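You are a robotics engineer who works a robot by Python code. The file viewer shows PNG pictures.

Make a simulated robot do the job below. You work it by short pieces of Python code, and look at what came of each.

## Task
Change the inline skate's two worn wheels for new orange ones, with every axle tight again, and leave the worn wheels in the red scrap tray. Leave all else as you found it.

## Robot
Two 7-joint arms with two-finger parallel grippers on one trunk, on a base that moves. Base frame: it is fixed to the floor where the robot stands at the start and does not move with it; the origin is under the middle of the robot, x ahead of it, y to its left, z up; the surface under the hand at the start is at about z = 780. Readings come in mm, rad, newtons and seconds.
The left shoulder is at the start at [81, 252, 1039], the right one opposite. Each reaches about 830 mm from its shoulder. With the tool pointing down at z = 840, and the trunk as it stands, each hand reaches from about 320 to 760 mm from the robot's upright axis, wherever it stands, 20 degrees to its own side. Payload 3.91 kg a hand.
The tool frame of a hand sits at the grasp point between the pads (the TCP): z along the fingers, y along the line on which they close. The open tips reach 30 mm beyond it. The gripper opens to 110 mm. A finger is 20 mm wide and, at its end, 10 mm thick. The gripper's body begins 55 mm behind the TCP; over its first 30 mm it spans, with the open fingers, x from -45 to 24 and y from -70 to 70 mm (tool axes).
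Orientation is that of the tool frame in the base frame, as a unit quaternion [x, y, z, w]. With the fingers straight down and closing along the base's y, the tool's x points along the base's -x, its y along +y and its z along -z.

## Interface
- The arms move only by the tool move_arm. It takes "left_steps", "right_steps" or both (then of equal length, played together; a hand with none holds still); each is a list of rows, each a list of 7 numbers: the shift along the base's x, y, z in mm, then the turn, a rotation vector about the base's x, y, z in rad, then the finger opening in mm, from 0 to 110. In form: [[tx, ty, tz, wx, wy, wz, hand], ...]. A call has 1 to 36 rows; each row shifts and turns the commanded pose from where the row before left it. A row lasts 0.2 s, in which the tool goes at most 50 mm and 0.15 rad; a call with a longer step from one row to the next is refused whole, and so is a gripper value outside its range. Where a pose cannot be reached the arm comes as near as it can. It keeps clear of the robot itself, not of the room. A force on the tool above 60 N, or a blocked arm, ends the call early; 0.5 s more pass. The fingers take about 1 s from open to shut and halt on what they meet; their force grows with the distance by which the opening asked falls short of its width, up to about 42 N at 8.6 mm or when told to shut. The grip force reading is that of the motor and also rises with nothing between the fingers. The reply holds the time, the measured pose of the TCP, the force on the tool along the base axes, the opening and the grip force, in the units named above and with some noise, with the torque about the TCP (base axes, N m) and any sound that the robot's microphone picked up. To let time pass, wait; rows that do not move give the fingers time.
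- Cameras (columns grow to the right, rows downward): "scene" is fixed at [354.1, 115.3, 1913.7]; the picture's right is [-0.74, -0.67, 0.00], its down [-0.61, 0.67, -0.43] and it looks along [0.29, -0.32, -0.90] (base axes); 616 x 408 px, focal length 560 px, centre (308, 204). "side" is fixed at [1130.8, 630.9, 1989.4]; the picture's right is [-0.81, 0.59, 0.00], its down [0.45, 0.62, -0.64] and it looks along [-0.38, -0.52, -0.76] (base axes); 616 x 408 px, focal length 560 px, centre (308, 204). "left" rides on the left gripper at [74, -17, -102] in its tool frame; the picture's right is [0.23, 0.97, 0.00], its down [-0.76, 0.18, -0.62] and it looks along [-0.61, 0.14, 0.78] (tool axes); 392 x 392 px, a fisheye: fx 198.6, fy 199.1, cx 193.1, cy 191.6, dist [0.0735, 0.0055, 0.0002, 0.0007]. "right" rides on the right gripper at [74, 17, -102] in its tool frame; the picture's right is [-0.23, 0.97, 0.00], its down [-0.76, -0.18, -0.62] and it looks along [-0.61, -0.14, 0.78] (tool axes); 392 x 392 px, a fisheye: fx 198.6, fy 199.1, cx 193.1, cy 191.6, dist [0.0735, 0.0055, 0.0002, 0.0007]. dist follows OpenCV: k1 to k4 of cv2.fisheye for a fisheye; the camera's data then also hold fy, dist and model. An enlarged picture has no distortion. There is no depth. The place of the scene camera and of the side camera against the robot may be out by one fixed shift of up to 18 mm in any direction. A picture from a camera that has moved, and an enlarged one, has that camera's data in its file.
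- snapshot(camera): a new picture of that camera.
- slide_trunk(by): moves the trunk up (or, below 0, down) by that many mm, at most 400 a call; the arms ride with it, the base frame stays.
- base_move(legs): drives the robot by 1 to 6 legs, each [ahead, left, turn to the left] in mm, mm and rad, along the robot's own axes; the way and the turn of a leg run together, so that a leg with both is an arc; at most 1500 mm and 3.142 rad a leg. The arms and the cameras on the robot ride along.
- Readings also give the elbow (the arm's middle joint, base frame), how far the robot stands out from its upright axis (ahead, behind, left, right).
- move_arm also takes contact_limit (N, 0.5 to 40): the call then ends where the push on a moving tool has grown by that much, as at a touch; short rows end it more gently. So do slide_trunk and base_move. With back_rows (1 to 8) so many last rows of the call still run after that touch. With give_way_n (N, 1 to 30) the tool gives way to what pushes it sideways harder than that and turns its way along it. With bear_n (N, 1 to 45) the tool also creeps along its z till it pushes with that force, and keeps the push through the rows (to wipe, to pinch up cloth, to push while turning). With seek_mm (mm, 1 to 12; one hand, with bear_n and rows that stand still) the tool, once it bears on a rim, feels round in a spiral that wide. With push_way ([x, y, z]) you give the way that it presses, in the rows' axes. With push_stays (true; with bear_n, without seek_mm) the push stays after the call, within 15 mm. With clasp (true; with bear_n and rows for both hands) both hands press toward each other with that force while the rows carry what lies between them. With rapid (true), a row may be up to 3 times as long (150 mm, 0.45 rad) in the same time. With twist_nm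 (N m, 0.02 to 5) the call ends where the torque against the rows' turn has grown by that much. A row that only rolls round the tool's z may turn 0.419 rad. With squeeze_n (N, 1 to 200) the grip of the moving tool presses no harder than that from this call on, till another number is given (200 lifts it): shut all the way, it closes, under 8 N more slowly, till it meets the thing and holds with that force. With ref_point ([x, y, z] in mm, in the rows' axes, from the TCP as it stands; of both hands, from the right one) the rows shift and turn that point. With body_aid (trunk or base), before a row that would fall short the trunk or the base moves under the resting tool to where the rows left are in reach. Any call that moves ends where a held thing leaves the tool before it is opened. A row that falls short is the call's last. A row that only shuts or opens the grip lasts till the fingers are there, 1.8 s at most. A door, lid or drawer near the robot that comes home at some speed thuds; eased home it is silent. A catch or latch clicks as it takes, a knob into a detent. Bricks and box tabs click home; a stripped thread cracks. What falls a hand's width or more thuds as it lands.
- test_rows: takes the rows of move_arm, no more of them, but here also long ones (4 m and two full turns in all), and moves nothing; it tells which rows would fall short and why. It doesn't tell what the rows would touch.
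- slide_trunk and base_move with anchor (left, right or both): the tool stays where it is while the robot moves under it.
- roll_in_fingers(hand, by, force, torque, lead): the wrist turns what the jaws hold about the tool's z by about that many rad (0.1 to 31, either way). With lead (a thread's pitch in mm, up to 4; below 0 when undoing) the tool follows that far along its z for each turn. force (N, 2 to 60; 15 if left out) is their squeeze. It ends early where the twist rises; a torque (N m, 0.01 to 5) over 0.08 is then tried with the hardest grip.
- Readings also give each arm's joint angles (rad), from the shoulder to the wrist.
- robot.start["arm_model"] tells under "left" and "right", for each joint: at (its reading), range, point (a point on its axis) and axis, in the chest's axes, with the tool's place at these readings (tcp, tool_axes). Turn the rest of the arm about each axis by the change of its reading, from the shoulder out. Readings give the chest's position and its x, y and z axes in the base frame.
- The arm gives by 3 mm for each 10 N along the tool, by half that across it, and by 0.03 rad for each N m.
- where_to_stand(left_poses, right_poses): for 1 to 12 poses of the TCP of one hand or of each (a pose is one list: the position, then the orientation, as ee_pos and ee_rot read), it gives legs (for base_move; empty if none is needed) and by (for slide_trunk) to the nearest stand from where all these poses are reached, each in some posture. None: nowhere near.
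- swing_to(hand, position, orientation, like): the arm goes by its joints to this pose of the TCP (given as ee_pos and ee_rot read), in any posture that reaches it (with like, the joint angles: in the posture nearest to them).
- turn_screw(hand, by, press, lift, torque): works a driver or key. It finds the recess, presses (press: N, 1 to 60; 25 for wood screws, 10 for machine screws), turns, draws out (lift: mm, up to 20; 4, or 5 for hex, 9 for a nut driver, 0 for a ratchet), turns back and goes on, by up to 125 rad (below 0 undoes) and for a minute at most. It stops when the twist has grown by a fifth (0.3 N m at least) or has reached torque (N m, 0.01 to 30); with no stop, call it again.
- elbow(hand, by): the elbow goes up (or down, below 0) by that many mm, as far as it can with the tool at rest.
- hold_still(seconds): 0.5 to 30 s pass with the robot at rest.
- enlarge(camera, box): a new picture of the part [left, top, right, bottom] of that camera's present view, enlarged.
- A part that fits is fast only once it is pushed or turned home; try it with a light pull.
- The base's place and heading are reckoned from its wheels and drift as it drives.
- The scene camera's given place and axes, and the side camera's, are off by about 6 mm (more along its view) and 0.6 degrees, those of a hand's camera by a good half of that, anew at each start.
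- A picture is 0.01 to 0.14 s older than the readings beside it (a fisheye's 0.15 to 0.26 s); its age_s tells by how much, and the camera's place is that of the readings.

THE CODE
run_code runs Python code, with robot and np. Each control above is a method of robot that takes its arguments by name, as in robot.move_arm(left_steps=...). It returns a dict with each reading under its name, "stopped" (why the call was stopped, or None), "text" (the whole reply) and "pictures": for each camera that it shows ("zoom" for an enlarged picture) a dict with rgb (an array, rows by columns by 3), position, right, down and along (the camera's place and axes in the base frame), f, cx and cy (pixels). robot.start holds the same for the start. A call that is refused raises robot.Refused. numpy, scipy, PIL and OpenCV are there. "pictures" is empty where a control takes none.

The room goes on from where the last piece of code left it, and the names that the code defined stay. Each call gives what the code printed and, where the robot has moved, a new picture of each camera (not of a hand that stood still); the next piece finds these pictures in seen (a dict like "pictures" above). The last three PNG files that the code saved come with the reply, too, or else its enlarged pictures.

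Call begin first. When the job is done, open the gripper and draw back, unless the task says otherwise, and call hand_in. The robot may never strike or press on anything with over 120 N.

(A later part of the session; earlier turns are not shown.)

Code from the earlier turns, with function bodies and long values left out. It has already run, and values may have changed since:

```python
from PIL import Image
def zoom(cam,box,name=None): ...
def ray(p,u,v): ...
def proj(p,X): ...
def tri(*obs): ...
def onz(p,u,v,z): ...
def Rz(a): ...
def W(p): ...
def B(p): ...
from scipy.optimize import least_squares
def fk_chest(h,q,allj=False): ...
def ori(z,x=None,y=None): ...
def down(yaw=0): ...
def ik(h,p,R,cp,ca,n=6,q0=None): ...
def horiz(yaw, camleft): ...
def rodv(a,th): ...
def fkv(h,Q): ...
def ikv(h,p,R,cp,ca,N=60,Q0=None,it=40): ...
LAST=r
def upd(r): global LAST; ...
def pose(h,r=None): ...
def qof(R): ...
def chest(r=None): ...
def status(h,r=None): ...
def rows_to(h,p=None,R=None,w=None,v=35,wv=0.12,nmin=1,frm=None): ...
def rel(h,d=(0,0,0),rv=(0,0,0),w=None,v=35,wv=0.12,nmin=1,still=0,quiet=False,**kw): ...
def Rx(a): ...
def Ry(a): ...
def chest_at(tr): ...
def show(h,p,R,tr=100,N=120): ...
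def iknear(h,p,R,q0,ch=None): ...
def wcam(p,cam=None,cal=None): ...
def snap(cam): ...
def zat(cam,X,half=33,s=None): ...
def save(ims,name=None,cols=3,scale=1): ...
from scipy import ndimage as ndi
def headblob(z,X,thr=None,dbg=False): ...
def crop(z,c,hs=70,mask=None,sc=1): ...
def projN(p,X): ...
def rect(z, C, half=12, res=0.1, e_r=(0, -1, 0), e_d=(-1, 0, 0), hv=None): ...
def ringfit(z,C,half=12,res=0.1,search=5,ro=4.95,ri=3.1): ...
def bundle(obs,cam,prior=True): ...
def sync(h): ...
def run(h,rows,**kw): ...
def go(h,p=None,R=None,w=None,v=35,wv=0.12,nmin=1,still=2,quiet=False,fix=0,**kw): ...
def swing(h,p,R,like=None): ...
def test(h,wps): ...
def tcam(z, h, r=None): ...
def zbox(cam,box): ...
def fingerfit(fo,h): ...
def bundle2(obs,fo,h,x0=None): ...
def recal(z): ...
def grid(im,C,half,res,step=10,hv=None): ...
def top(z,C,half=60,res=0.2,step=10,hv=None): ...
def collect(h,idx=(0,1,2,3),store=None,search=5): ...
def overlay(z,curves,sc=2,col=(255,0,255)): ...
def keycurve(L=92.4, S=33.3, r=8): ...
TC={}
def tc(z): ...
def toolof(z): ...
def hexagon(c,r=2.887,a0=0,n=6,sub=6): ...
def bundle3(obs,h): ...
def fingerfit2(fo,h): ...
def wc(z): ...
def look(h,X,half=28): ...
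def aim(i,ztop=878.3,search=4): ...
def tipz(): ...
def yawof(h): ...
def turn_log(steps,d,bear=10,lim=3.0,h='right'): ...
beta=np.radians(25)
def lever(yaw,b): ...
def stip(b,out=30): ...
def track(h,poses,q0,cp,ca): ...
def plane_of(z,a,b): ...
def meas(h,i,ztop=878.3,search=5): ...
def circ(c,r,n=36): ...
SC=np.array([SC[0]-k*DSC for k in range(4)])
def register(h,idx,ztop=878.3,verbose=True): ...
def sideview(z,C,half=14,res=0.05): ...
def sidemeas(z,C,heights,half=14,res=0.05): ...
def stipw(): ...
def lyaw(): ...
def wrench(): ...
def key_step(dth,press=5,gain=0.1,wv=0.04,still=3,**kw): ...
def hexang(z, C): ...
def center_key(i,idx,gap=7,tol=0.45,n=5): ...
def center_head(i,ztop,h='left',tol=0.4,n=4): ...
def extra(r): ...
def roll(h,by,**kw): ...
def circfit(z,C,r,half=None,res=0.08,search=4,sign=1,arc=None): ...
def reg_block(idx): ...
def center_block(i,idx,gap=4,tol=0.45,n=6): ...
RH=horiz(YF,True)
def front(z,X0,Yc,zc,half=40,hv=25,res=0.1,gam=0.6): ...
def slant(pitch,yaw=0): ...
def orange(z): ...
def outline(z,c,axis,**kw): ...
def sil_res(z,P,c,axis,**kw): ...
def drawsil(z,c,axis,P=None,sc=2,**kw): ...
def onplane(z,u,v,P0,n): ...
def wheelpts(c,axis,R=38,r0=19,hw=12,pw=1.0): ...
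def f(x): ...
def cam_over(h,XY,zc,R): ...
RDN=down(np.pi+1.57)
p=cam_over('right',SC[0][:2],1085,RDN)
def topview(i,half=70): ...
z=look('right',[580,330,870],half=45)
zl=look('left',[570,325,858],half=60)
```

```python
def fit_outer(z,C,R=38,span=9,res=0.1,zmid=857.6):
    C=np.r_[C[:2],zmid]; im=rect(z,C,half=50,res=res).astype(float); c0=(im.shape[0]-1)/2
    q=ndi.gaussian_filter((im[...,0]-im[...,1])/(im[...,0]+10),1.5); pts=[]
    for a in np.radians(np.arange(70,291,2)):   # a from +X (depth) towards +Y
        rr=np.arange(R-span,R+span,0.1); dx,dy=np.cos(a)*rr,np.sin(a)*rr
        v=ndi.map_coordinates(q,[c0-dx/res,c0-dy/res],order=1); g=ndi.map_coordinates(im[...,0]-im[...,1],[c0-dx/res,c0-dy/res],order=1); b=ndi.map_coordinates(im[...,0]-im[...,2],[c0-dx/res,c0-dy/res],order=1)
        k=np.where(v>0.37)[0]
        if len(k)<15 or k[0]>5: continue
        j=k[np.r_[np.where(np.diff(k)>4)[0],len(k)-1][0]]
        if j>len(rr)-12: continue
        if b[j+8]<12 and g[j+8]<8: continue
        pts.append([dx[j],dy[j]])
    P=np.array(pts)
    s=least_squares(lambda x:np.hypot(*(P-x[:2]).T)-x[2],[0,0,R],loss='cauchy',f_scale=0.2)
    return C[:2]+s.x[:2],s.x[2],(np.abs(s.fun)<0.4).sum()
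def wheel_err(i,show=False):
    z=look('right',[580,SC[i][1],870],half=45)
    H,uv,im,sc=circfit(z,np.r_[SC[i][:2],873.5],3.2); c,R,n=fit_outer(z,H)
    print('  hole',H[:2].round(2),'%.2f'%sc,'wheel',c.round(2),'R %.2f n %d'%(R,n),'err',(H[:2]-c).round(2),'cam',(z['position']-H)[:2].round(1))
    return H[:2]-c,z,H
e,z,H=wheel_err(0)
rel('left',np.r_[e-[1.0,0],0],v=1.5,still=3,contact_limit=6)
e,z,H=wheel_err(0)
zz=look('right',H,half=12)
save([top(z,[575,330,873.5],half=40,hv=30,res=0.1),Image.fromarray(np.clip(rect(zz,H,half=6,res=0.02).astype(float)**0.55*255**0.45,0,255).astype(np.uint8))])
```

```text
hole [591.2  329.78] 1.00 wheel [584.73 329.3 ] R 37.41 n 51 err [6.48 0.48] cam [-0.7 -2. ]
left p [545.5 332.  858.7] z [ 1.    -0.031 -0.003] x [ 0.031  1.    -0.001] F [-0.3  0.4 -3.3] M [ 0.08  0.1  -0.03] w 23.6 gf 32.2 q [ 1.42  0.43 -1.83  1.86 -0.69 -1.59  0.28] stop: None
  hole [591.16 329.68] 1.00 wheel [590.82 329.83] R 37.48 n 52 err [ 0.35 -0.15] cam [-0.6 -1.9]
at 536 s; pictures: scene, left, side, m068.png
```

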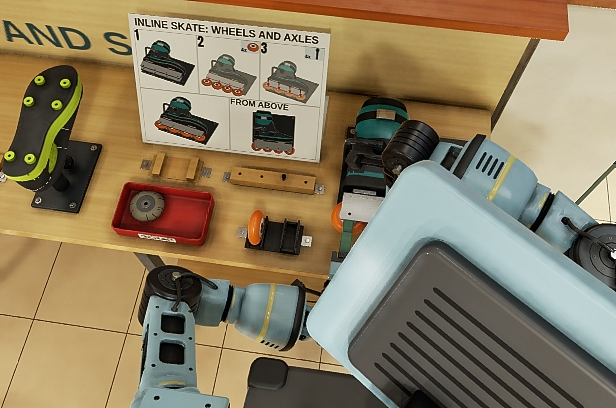

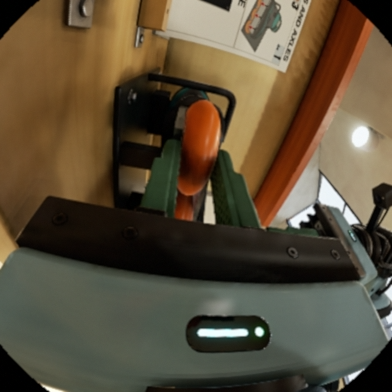

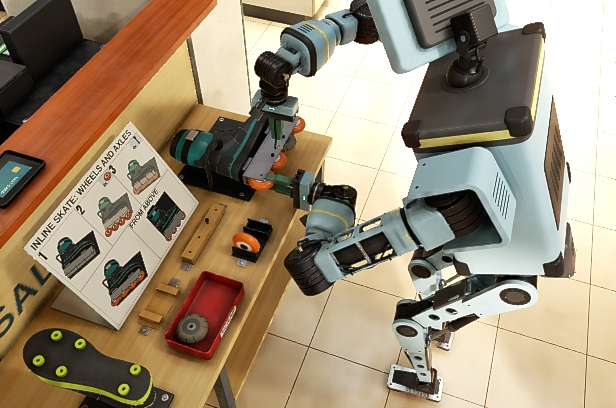

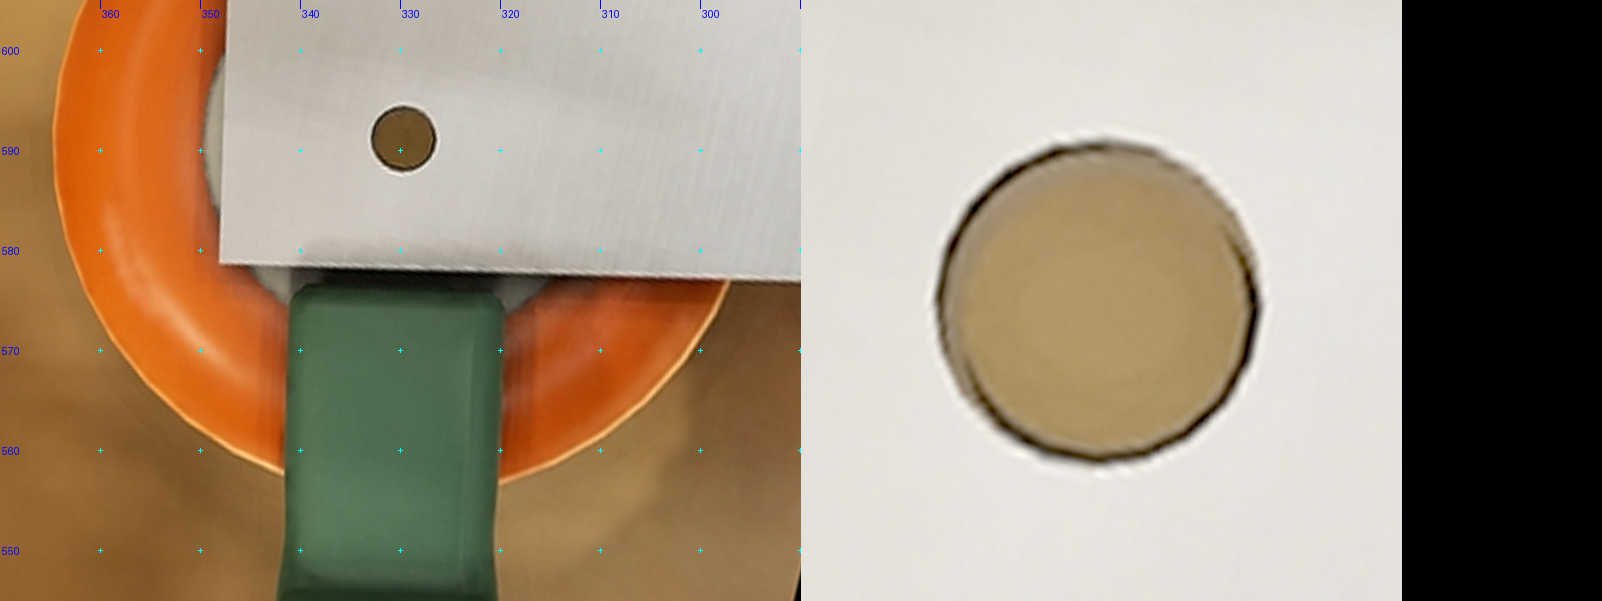

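```python
rel('left',[0,0,-0.7],still=2)
e,z,H=wheel_err(0)
if np.hypot(*e)<0.7:
    go('left',w=36,still=3)
    e,z,H=wheel_err(0)
zz=look('right',H,half=12)
def thru(zz,H): return Image.fromarray(np.clip(rect(zz,H,half=6,res=0.02).astype(float)**0.55*255**0.45,0,255).astype(np.uint8))
save([top(z,[575,330,873.5],half=40,hv=30,res=0.1),thru(zz,H)])
```

```text
left p [545.7 332.1 858.6] z [ 0.999 -0.033  0.001] x [ 0.033  0.999 -0.   ] F [-0.8 -0.6 -1.3] M [ 0.03  0.06 -0.01] w 23.6 gf 32.7 q [ 1.41  0.43 -1.82  1.85 -0.7  -1.59  0.28] stop: None
  hole [591.15 329.68] 1.00 wheel [590.97 329.92] R 37.46 n 51 err [ 0.18 -0.24] cam [-0.7 -1.9]
left p [545.7 332.  858.6] z [ 0.999 -0.033  0.001] x [ 0.033  0.999 -0.   ] F [-0.1 -0.7  0.3] M [-0.02 -0.01  0.01] w 35.5 gf 0.0 q [ 1.41  0.43 -1.82  1.85 -0.7  -1.59  0.28] stop: None
  hole [591.14 329.68] 1.00 wheel [590.83 329.88] R 37.36 n 51 err [ 0.3 -0.2] cam [-0.8 -1.9]
at 538 s; pictures: scene, left, side, m069.png
```

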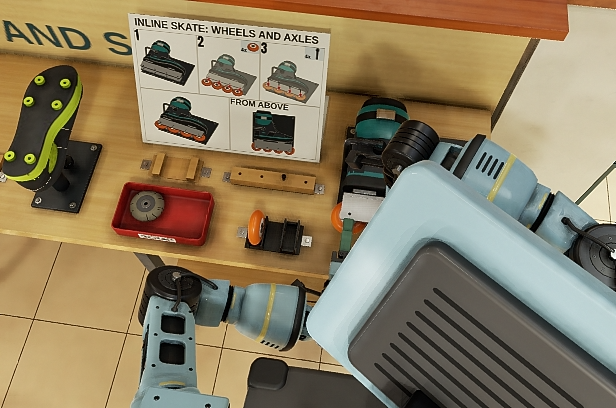

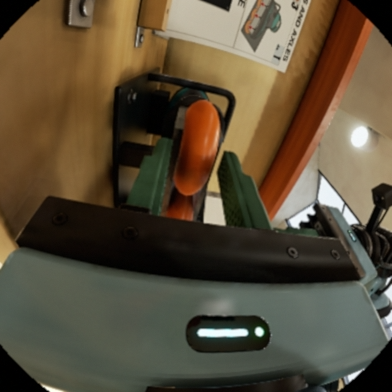

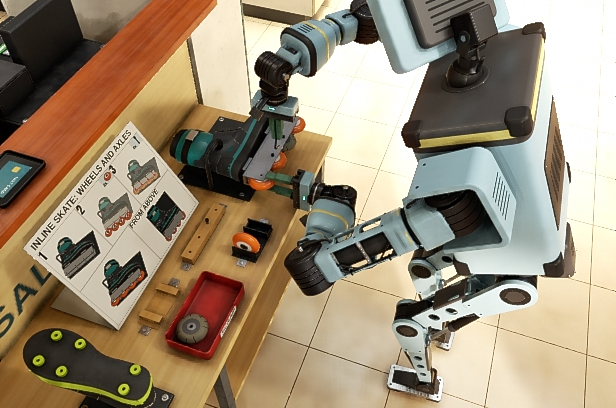

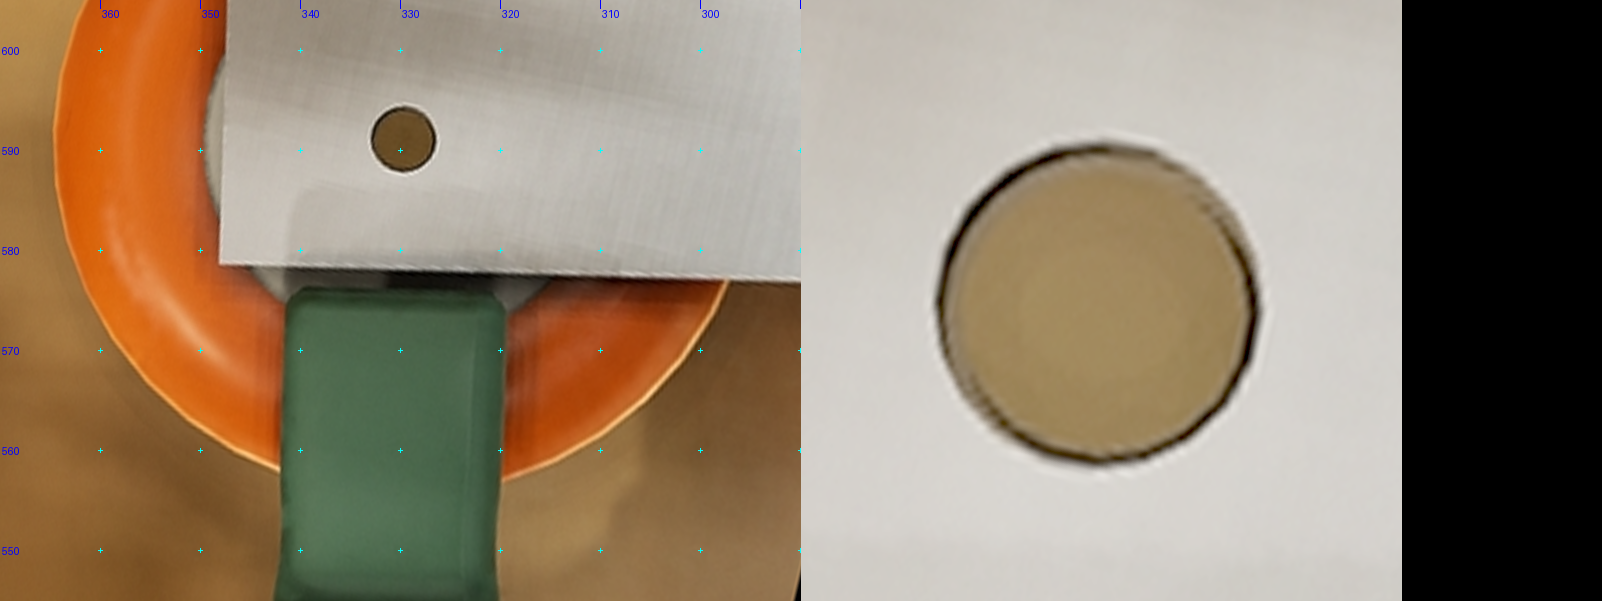

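```python
sync('left'); rel('left',-60*RH[:,2],v=6,still=2)
e,z,H=wheel_err(0)
RPK=lever(np.radians(80),beta)
go('right',[560,200,1010],RDN,still=0,quiet=True)
go('right',[560,150,1000],lever(np.radians(80),np.radians(55)),still=0,quiet=True)
go('right',[565,160,945],RPK)
go('left',[480,345,880],horiz(-0.3,True),still=0,quiet=True)
go('left',[520,400,970],horiz(-0.6,True),w=22,still=0,quiet=True)
go('left',[560,450,1000],down(0),still=0,quiet=True)
go('left',[691.7,482,900],down(0),still=0,quiet=True)
go('left',[691.7,482,876],down(0),v=10,still=3)
def center_pt(C,h='left',tol=0.5,n=4,search=5):
    for k in range(n):
        z=look(h,C,half=25); X,uv,im,sc=ringfit(z,C,half=search+6,search=search)
        ax=z['tp']+z['tR'][:,2]*(C[2]-z['tp'][2])/z['tR'][2,2]; e=X-ax; print('  err',e.round(2),'%.2f'%sc)
        if np.hypot(*e[:2])<tol or sc<0.4: break
        rel(h,e*0.7,v=6,still=3,quiet=True)
    return e,im,z
e,im,z=center_pt(np.array([691,481.5,822.]))
save([im,z])
```

```text
left p [484.9 335.1 859.7] z [ 0.999 -0.033  0.001] x [ 0.033  0.999 -0.   ] F [-0.3 -0.4  0.3] M [-0.02  0.04  0.01] w 35.5 gf 0.1 q [ 1.35  0.45 -1.88  2.   -0.78 -1.74  0.22] stop: None
  hole [591.15 329.68] 1.00 wheel [591.07 329.77] R 37.44 n 59 err [ 0.08 -0.09] cam [-0.8 -1.9]
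right p [564.2 160.5 945. ] z [ 0.162  0.89  -0.427] x [0.087 0.418 0.904] F [ 0.3  1.6 -1.2] M [0.   0.02 0.01] w 4.0 gf 41.7 q [ 1.51  0.81 -1.22  1.69 -1.05  0.73 -0.99] stop: None
left p [689.4 481.1 872.7] z [ 0.001 -0.002 -1.   ] x [-1.    -0.002 -0.001] F [-0.5  0.3  0.3] M [ 0.01 -0.01  0.  ] w 21.7 gf 0.0 q [ 1.79  0.37 -1.33  0.88  1.31 -1.55  0.51] stop: None
  err [ 0.   -0.26  0.  ] 0.82
at 555 s; pictures: scene, right, left, side, m070.png
```

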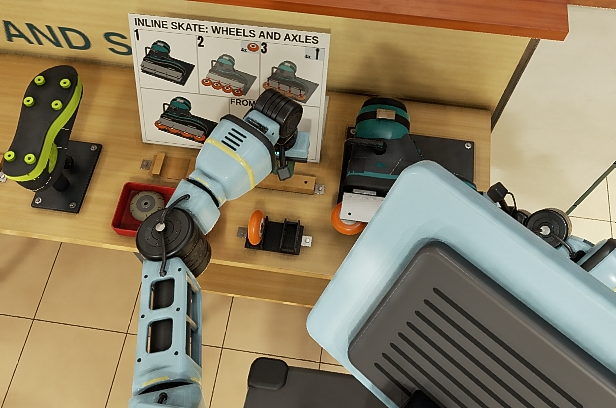

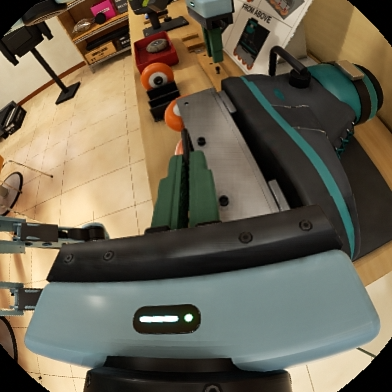

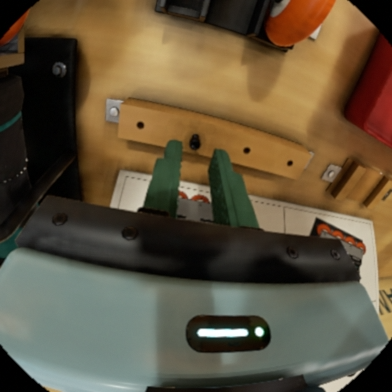

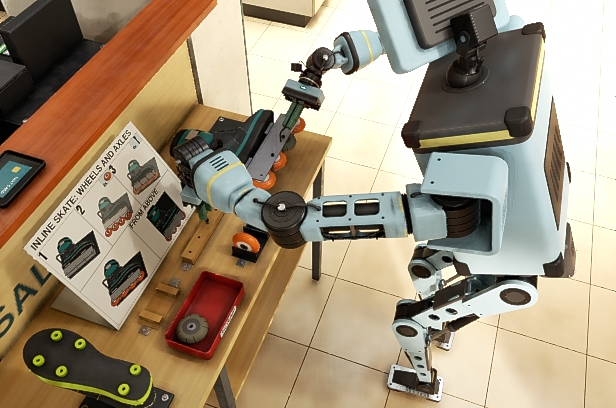

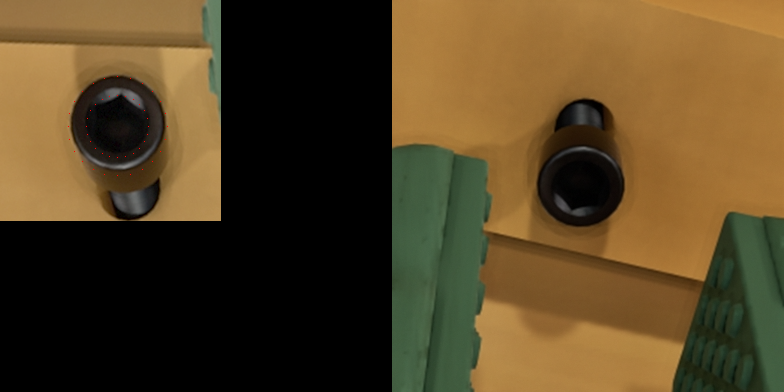

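```python
rel('left',[0,0,846.2-pose('left')[0][2]],v=5,still=3,contact_limit=4)
e,im,z=center_pt(np.array([691,481.5,822.]),tol=0.7,n=3)
go('left',w=0,still=3,squeeze_n=25)
rel('left',[0,0,30],v=3,still=0,contact_limit=5)
rel('left',[0,0,80],v=25,still=0,quiet=True)
go('left',[620,400,975],down(0),still=0,quiet=True)
go('left',[591,330,956],down(0),v=20,still=3)
zl=look('left',SC[0]+[0,0,15],half=30); zr=look('right',SC[0]+[0,0,20],half=33)
I,er=sideview(zr,SC[0]+[0,0,20],half=32,res=0.1); print(er)
save([Image.fromarray(zl['rgb']).resize((640,640),Image.BICUBIC),I])
```

```text
left p [688.5 483.  848.7] z [ 0.001 -0.002 -1.   ] x [-1.    -0.002 -0.001] F [0.2 0.1 0.3] M [-0.02  0.05  0.  ] w 21.7 gf 0.1 q [ 1.75  0.35 -1.33  0.84  1.29 -1.51  0.49] stop: None
  err [-0.32 -1.73  0.  ] 0.77
  err [-0.79 -0.57  0.  ] 0.74
  err [ 0.41 -0.26  0.  ] 0.73
left p [689.7 481.7 848.6] z [-0.002 -0.001 -1.   ] x [-1.     0.     0.002] F [-0.   0.5  0.3] M [ 0.01 -0.01 -0.01] w 7.7 gf 29.8 q [ 1.75  0.35 -1.33  0.84  1.29 -1.51  0.5 ] stop: None
left p [689.2 481.5 878.4] z [-0.001 -0.003 -1.   ] x [-1.    -0.003  0.001] F [-0.4 -0.4  0.4] M [-0.01 -0.01  0.  ] w 7.6 gf 29.5 q [ 1.8   0.37 -1.34  0.89  1.32 -1.55  0.52] stop: None
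left p [587.8 329.8 955. ] z [-0.001 -0.003 -1.   ] x [-1.     0.     0.001] F [-0.1  0.4 -0.9] M [-0.01 -0.02  0.04] w 7.6 gf 29.5 q [ 1.86  0.29 -1.32  1.38  1.37 -1.74  1.08] stop: None
[ 0.997 -0.079  0.   ]
at 566 s; pictures: scene, left, side, m071.png
```

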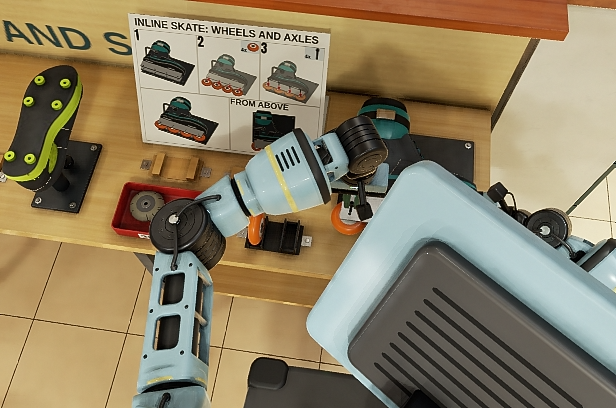

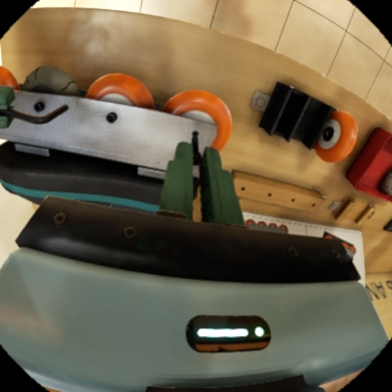

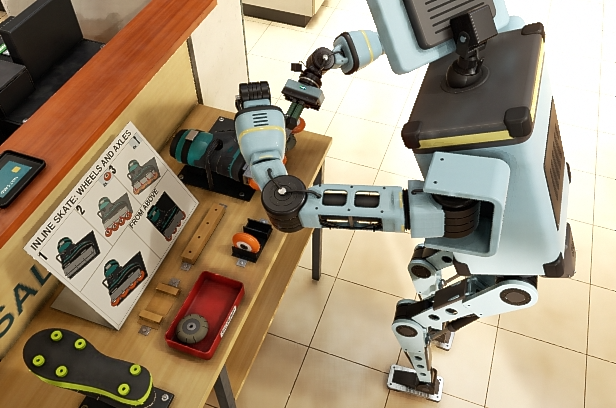

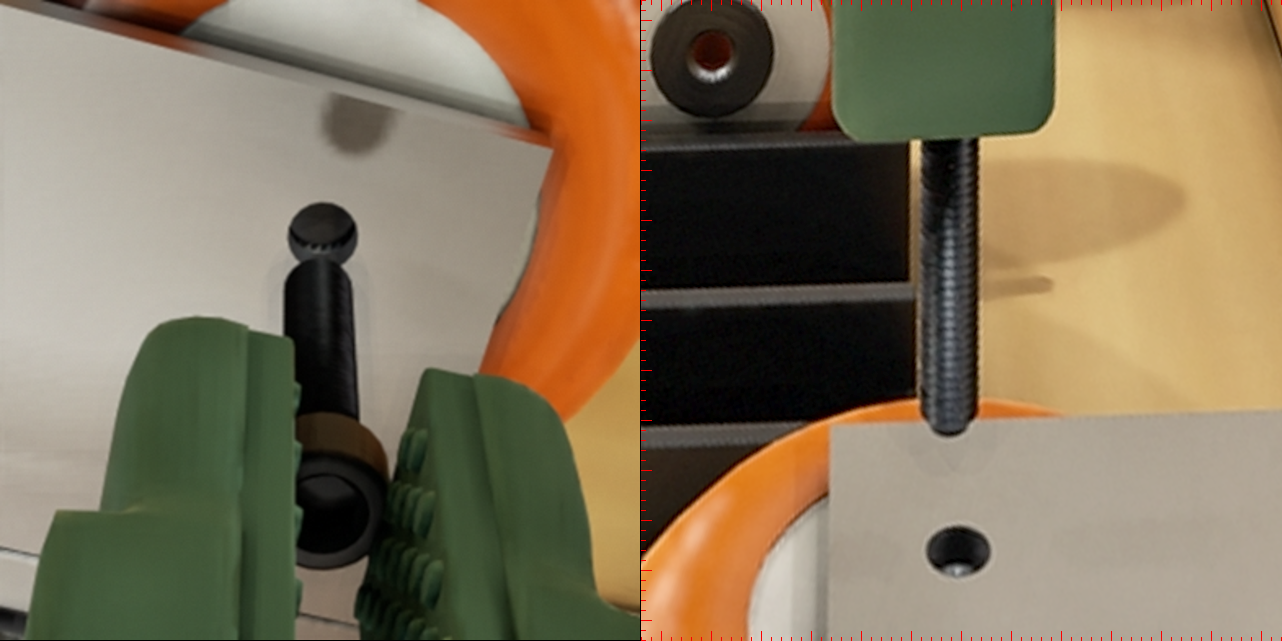

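```python
def shank_center(z,C,hh,res=0.05,half=12):
    d=np.array(C,float)-z['position']; d[2]=0; d/=np.linalg.norm(d); er=np.cross(d,[0,0,1])
    g=rect(z,np.array(C)+[0,0,hh],half,res,e_r=er,e_d=(0,0,-1),hv=1.0).astype(float).mean(2).mean(0); g=ndi.gaussian_filter1d(np.log(g+15),2); gr=np.gradient(g); c=len(g)//2
    best=None
    for w in np.arange(5.2,6.6,0.1):
        k=int(round(w/res/2)); idx=np.arange(c-int(4/res),c+int(4/res)); sc=gr[idx+k]-gr[idx-k]; j=sc.argmax()
        if best is None or sc[j]>best[0]: best=(sc[j],(idx[j]-c)*res,w)
    return best[1],best[2],er
def axle_err(i,tipgap,show=False):
    A=[];b=[];ims=[]
    for h in ('left','right'):
        z=look(h,SC[i]+[0,0,5],half=25); H,uv,im,sc=circfit(z,np.r_[SC[i][:2],873.5],3.2)
        off,w,er=shank_center(z,H,tipgap+3); A.append(er[:2]); b.append(-off); print('   ',h,'hole %.2f'%sc,'off %.2f w %.1f'%(off,w),er[:2].round(2))
        ims.append(sideview(z,H+[0,0,5],half=16,res=0.07)[0])
    return np.linalg.solve(np.array(A),np.array(b)),ims
ZC=pose('left')[0][2]-13.5   # TCP height at which the tip is level with the plate
rel('left',[0.8,0,-5],v=3,still=3,quiet=True)
for k in range(5):
    e,ims=axle_err(0,pose('left')[0][2]-ZC); print(e.round(2))
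    if np.hypot(*e)<0.45: break
    rel('left',np.r_[e*0.7,0],still=3,quiet=True)
status('left'); save(ims)
```

```text
left hole 0.74 off 0.20 w 5.8 [ 0.25 -0.97]
    right hole 0.98 off 0.55 w 5.8 [ 1.   -0.08]
[-0.55  0.06]
    left hole 0.73 off 0.10 w 5.8 [ 0.25 -0.97]
    right hole 0.98 off 0.60 w 5.8 [ 1.   -0.08]
[-0.61 -0.05]
    left hole 0.74 off 0.15 w 5.8 [ 0.25 -0.97]
    right hole 0.98 off 0.55 w 5.8 [ 1.   -0.08]
[-0.55  0.01]
    left hole 0.74 off -0.05 w 5.8 [ 0.25 -0.97]
    right hole 0.98 off -0.45 w 5.7 [ 1.   -0.08]
[0.46 0.06]
    left hole 0.77 off 0.10 w 5.8 [ 0.25 -0.97]
    right hole 0.98 off 0.70 w 5.7 [ 1.   -0.08]
[-0.71 -0.08]
left p [589.6 330.8 950.1] z [-0.001 -0.003 -1.   ] x [-1.     0.     0.001] F [ 0.5 -0.6 -0.1] M [-0.01  0.01  0.  ] w 7.6 gf 29.5 q [ 1.85  0.3  -1.32  1.38  1.37 -1.73  1.07] stop: None
at 572 s; pictures: scene, left, side, m072.png
```

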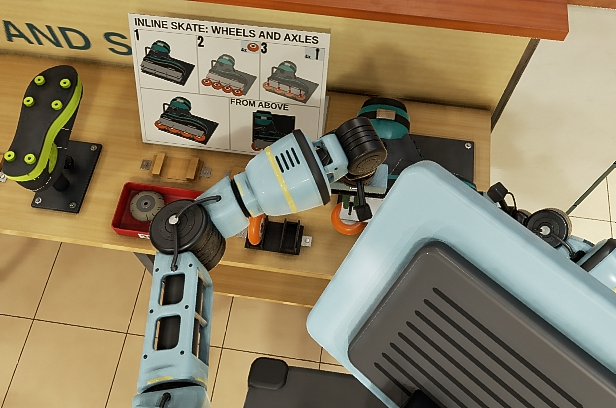

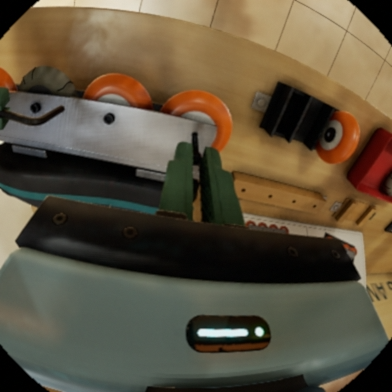

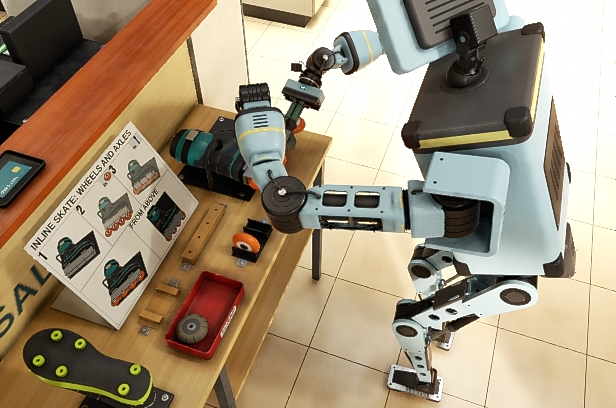

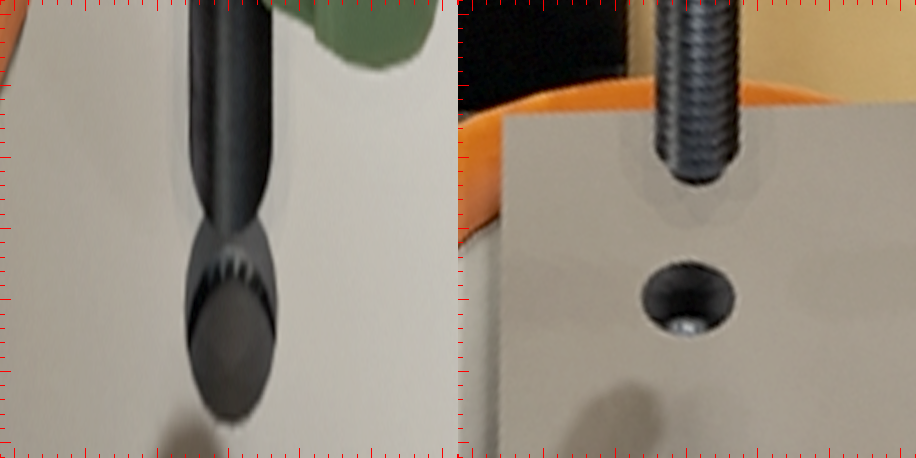

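```python
rel('left',[0,0,-18],v=0.8,still=0,contact_limit=3); print('depth',ZC-pose('left')[0][2])
if not LAST['stopped']:
    rel('left',[0,0,-24],v=1.0,still=0,contact_limit=4); print('depth',ZC-pose('left')[0][2])
zl=look('left',SC[0]+[0,0,5],half=30); zr=look('right',SC[0]+[0,0,5],half=20); save([zl,zr],scale=1.5)
```

```text
left p [590.3 329.8 931.2] z [-0.002 -0.001 -1.   ] x [-1.     0.     0.002] F [ 0.6 -0.4 -0.5] M [-0.01  0.02 -0.03] w 7.6 gf 29.4 q [ 1.82  0.29 -1.33  1.37  1.35 -1.7   1.06] stop: None
depth 10.299999999999955
STOPPED stopped in row 22 (left hand): the force on the tool changed by as much as was asked; the commanded pose now lies on the row's line, as far along as the tool got
left p [590.1 329.9 911.2] z [-0.001 -0.003 -1.   ] x [-1.     0.     0.001] F [1.2 0.3 0.6] M [0.01 0.01 0.02] w 7.6 gf 29.0 q [ 1.8   0.3  -1.36  1.36  1.33 -1.66  1.06] stop: stopped in row 22 (left hand): the force on the tool changed by as much as was asked; the commanded pose now lies on the row's line, as far along as the tool got
depth 30.299999999999955
at 582 s; pictures: scene, left, side, m073.png
```

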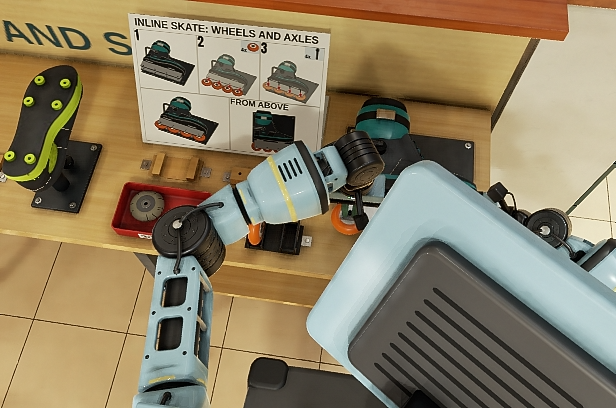

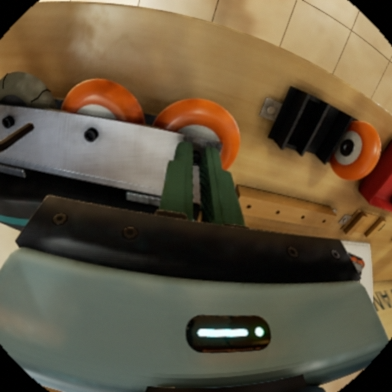

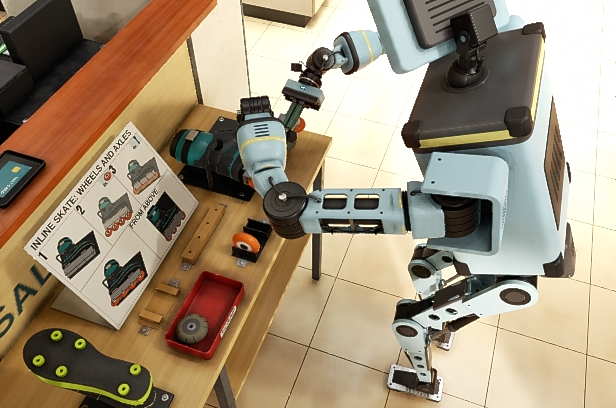

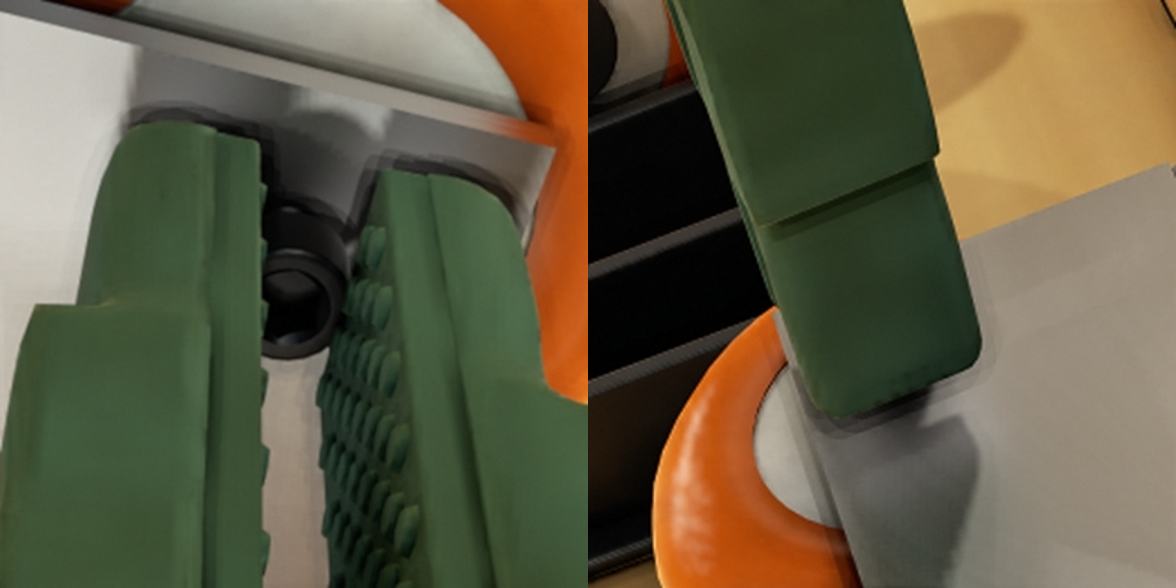

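```python
go('left',w=20,still=2); sync('left')
r=upd(robot.elbow(hand='left',by=150)); status('left'); sync('left')
rel('left',[0,0,909.0-pose('left')[0][2]],v=2,still=3,contact_limit=4)
e,im,z=center_pt(np.r_[SC[0][:2],883.8],tol=0.7,n=4)
r=roll('left',9,force=15,lead=1.0)
zl=look('left',SC[0]+[0,0,5],half=25); zr=look('right',SC[0]+[0,0,5],half=20); save([zl,zr],scale=1.5)
```

```text
left p [588.8 329.4 912. ] z [-0.001 -0.003 -1.   ] x [-1.     0.     0.001] F [-0.5 -0.5 -1.1] M [ 0.01 -0.02 -0.02] w 19.7 gf 0.0 q [ 1.8   0.3  -1.36  1.37  1.33 -1.66  1.06] stop: None
left p [589.1 329.5 911.9] z [ 0.004 -0.003 -1.   ] x [-1.     0.    -0.004] F [-0.2  0.1  0.4] M [-0.01  0.03  0.  ] w 19.7 gf 0.1 q [ 2.33  0.19 -2.2   1.37  2.02 -1.1   1.  ] stop: None
left p [590.7 329.5 909.3] z [-0.001 -0.003 -1.   ] x [-1.     0.002  0.001] F [-0.1 -0.5 -0.4] M [ 0.01 -0.03  0.  ] w 19.7 gf 0.1 q [ 2.32  0.19 -2.2   1.37  2.02 -1.1   1.  ] stop: None
  err [1.77 0.04 0.  ] 0.92
  err [-0.03 -0.2   0.  ] 0.92
fingers rolled: 9.006
strokes: 4 | stopped: None | t 612.9
left p [590.8 330.  908.1] z [-0.004  0.002 -1.   ] x [ 0.915  0.403 -0.003] F [1.3 0.6 0.5] M [0.01 0.   0.  ] w 15.5 gf 0.0 q [ 1.77  0.28 -1.32  1.35  1.3  -1.69 -1.68] stop: None
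at 613 s; pictures: scene, left, side, m074.png
```

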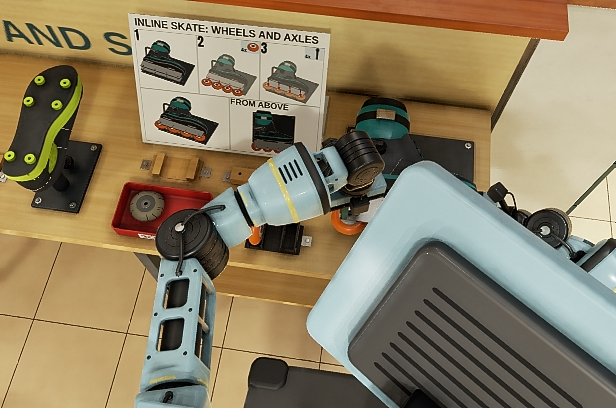

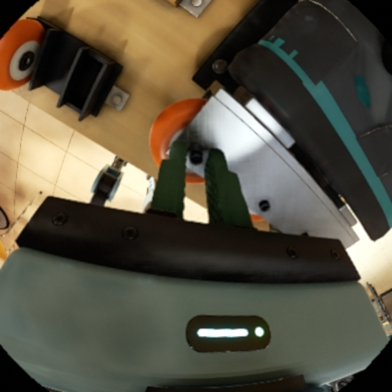

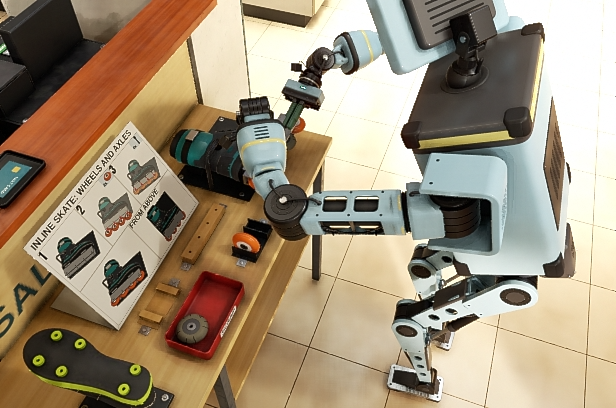

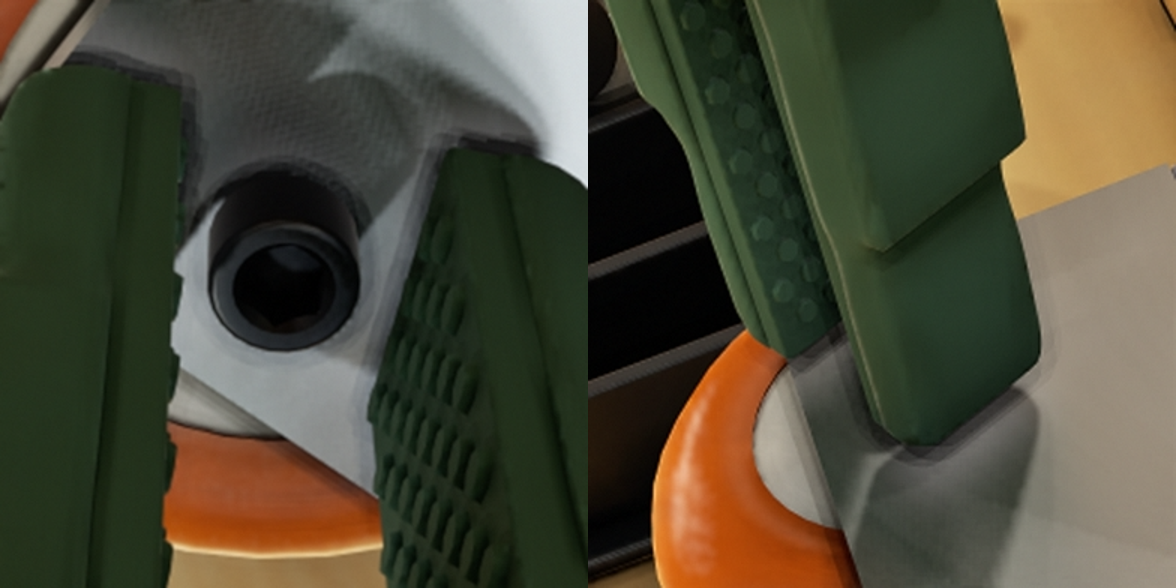

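```python
def head_height(i):
    zr=look('right',SC[i]+[0,0,0],half=12); I,er=sideview(zr,SC[i]+[0,0,0],res=0.07,half=14)
    return I,zr
def reset_over(i,yaw=0.0,zup=936):
    rel('left',[0,0,zup-pose('left')[0][2]],v=10,w=20,still=0,quiet=True)
    y0=yawof('left')
    if abs(y0-yaw)>2.5: go('left',None,down((y0+yaw)/2),wv=0.3,still=0,quiet=True)
    go('left',np.r_[SC[i][:2],zup],down(yaw),wv=0.3,quiet=True)
    r=upd(robot.elbow(hand='left',by=150)); sync('left')
    go('left',np.r_[SC[i][:2],zup],down(yaw),still=3)
reset_over(0)
I,zr=head_height(0); save([I])
```

```text
left p [591.4 330.9 935.4] z [-0.004  0.003 -1.   ] x [-1.     0.005  0.004] F [-0.2  0.9  0.1] M [ 0.02 -0.01  0.  ] w 19.6 gf 0.2 q [ 2.25  0.24 -2.02  1.35  1.9  -1.25  1.02] stop: None
at 620 s; pictures: scene, left, side, m075.png
```

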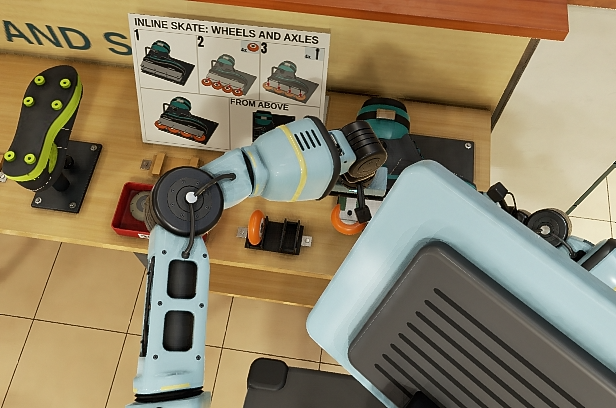

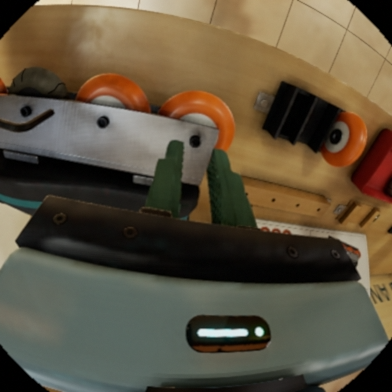

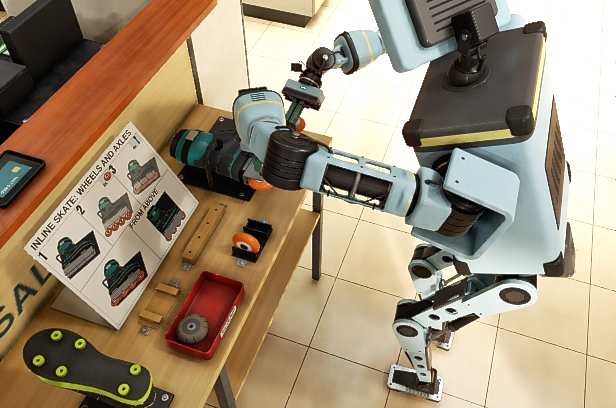

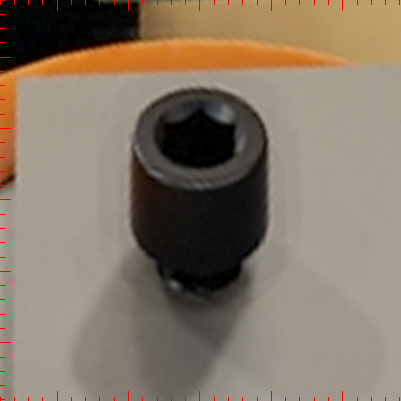

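```python
rel('left',[0,0,907.5-pose('left')[0][2]],v=5,still=3,contact_limit=4)
e,im,z=center_pt(np.r_[SC[0][:2],882.1],tol=0.7,n=4); status('left')
r=roll('left',20,force=15,lead=1.0)
zl=look('left',SC[0]+[0,0,0],half=25); save([zl],scale=1.5)
```

```text
left p [588.7 330.3 908.2] z [-0.005  0.004 -1.   ] x [-1.     0.005  0.005] F [-0.3  0.8  0.8] M [-0.01 -0.    0.  ] w 19.6 gf 0.1 q [ 2.25  0.23 -2.07  1.36  1.9  -1.2   1.03] stop: None
  err [ 0.51 -1.07  0.  ] 0.91
  err [1.56 0.18 0.  ] 0.92
  err [-0.96 -0.33  0.  ] 0.92
  err [-0.29  0.31  0.  ] 0.92
left p [590.8 329.4 908.9] z [-0.005  0.004 -1.   ] x [-1.     0.005  0.005] F [ 0.5  0.5 -0.8] M [0. 0. 0.] w 19.6 gf 0.1 q [ 2.25  0.23 -2.07  1.35  1.9  -1.2   1.03] stop: None
fingers rolled: 17.68
strokes: 9 | stopped: None | t 692.7
left p [589.1 330.  907.6] z [-0.004  0.006 -1.   ] x [-0.598  0.802  0.007] F [-0.5  0.8 -0.4] M [0.05 0.02 0.02] w 16.8 gf 0.0 q [ 1.5   0.14 -0.85  1.36  0.86 -1.99 -0.04] stop: None
at 693 s; pictures: scene, left, side, m076.png
```

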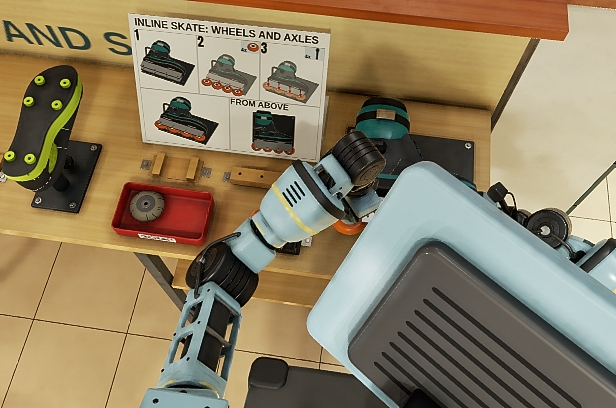

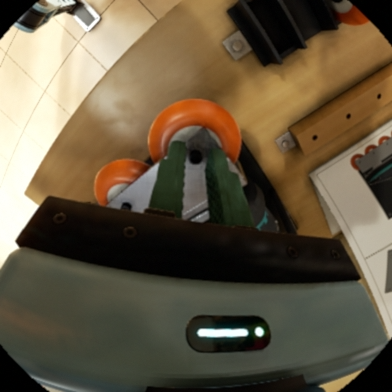

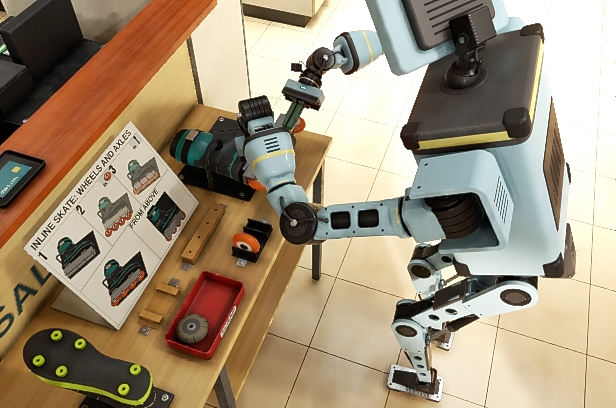

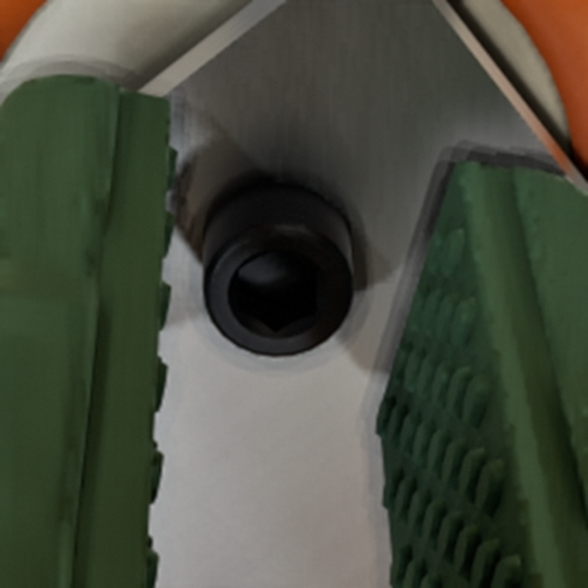

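```python
reset_over(0)
I,zr=head_height(0); save([I])
```

```text
left p [591.  329.6 935.8] z [-0.002 -0.001 -1.   ] x [-1.    -0.004  0.002] F [-0.4  0.5 -0.4] M [ 0.04 -0.03 -0.01] w 19.8 gf 0.0 q [ 2.3   0.23 -2.06  1.36  1.94 -1.23  1.03] stop: None
at 698 s; pictures: scene, left, side, m077.png
```

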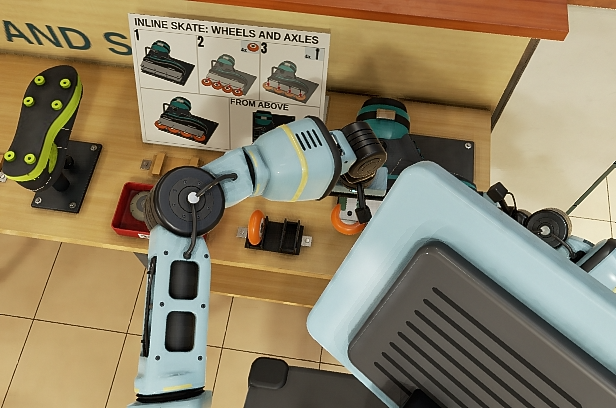

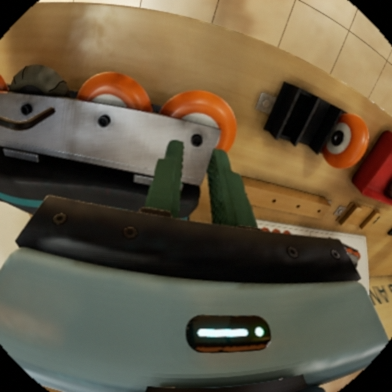

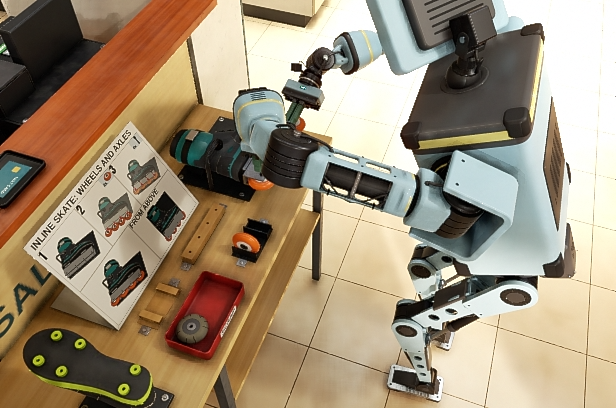

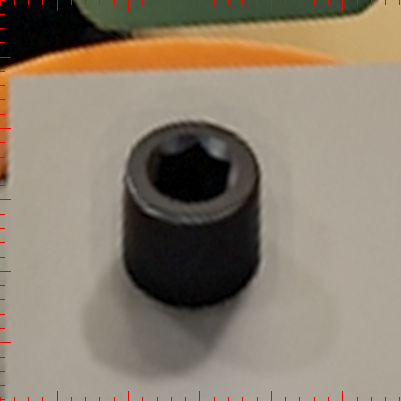

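```python
rel('left',[0,0,905.3-pose('left')[0][2]],v=5,still=3,contact_limit=4)
e,im,z=center_pt(np.r_[SC[0][:2],879.7],tol=0.7,n=4); status('left')
r=roll('left',7,force=15,lead=1.0)
zl=look('left',SC[0]+[0,0,0],half=25); save([zl],scale=1.5)
```

```text
STOPPED stopped in row 9 (left hand): the force on the tool changed by as much as was asked; the commanded pose now lies on the row's line, as far along as the tool got
left p [591.2 329.2 903.7] z [-0.002 -0.001 -1.   ] x [-1.    -0.004  0.002] F [-0.2 -0.7  0.3] M [ 0.03 -0.03 -0.01] w 19.8 gf 0.1 q [ 2.26  0.22 -2.1   1.35  1.92 -1.17  1.03] stop: stopped in row 9 (left hand): the force on the tool changed by as much as was asked; the commanded pose now lies on the row's line, as far along as the tool got
  err [-1.07  0.62  0.  ] 0.91
  err [-0.91 -0.39  0.  ] 0.92
  err [1.35 0.86 0.  ] 0.92
  err [-0.07 -0.28  0.  ] 0.92
left p [590.3 330.2 904.4] z [-0.002 -0.001 -1.   ] x [-1.    -0.004  0.002] F [-0.4  0.8 -0.6] M [ 0.02 -0.02  0.02] w 19.8 gf 0.2 q [ 2.26  0.22 -2.09  1.36  1.92 -1.17  1.04] stop: None
fingers rolled: 3.892
strokes: 5
stopped: it turns too hard, or the strokes slip, at about 0.19 N m | stopped: it turns too hard, or the strokes slip, at about 0.19 N m | t 732.0
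left p [591.2 330.6 905.9] z [ 0.002 -0.006 -1.   ] x [-0.558  0.83  -0.006] F [ 0.   0.  -0.4] M [ 0.02 -0.01  0.02] w 16.5 gf 0.1 q [ 1.86  0.31 -1.46  1.36  1.41 -1.59  0.09] stop: it turns too hard, or the strokes slip, at about 0.19 N m
at 732 s; pictures: scene, left, side, m078.png
```

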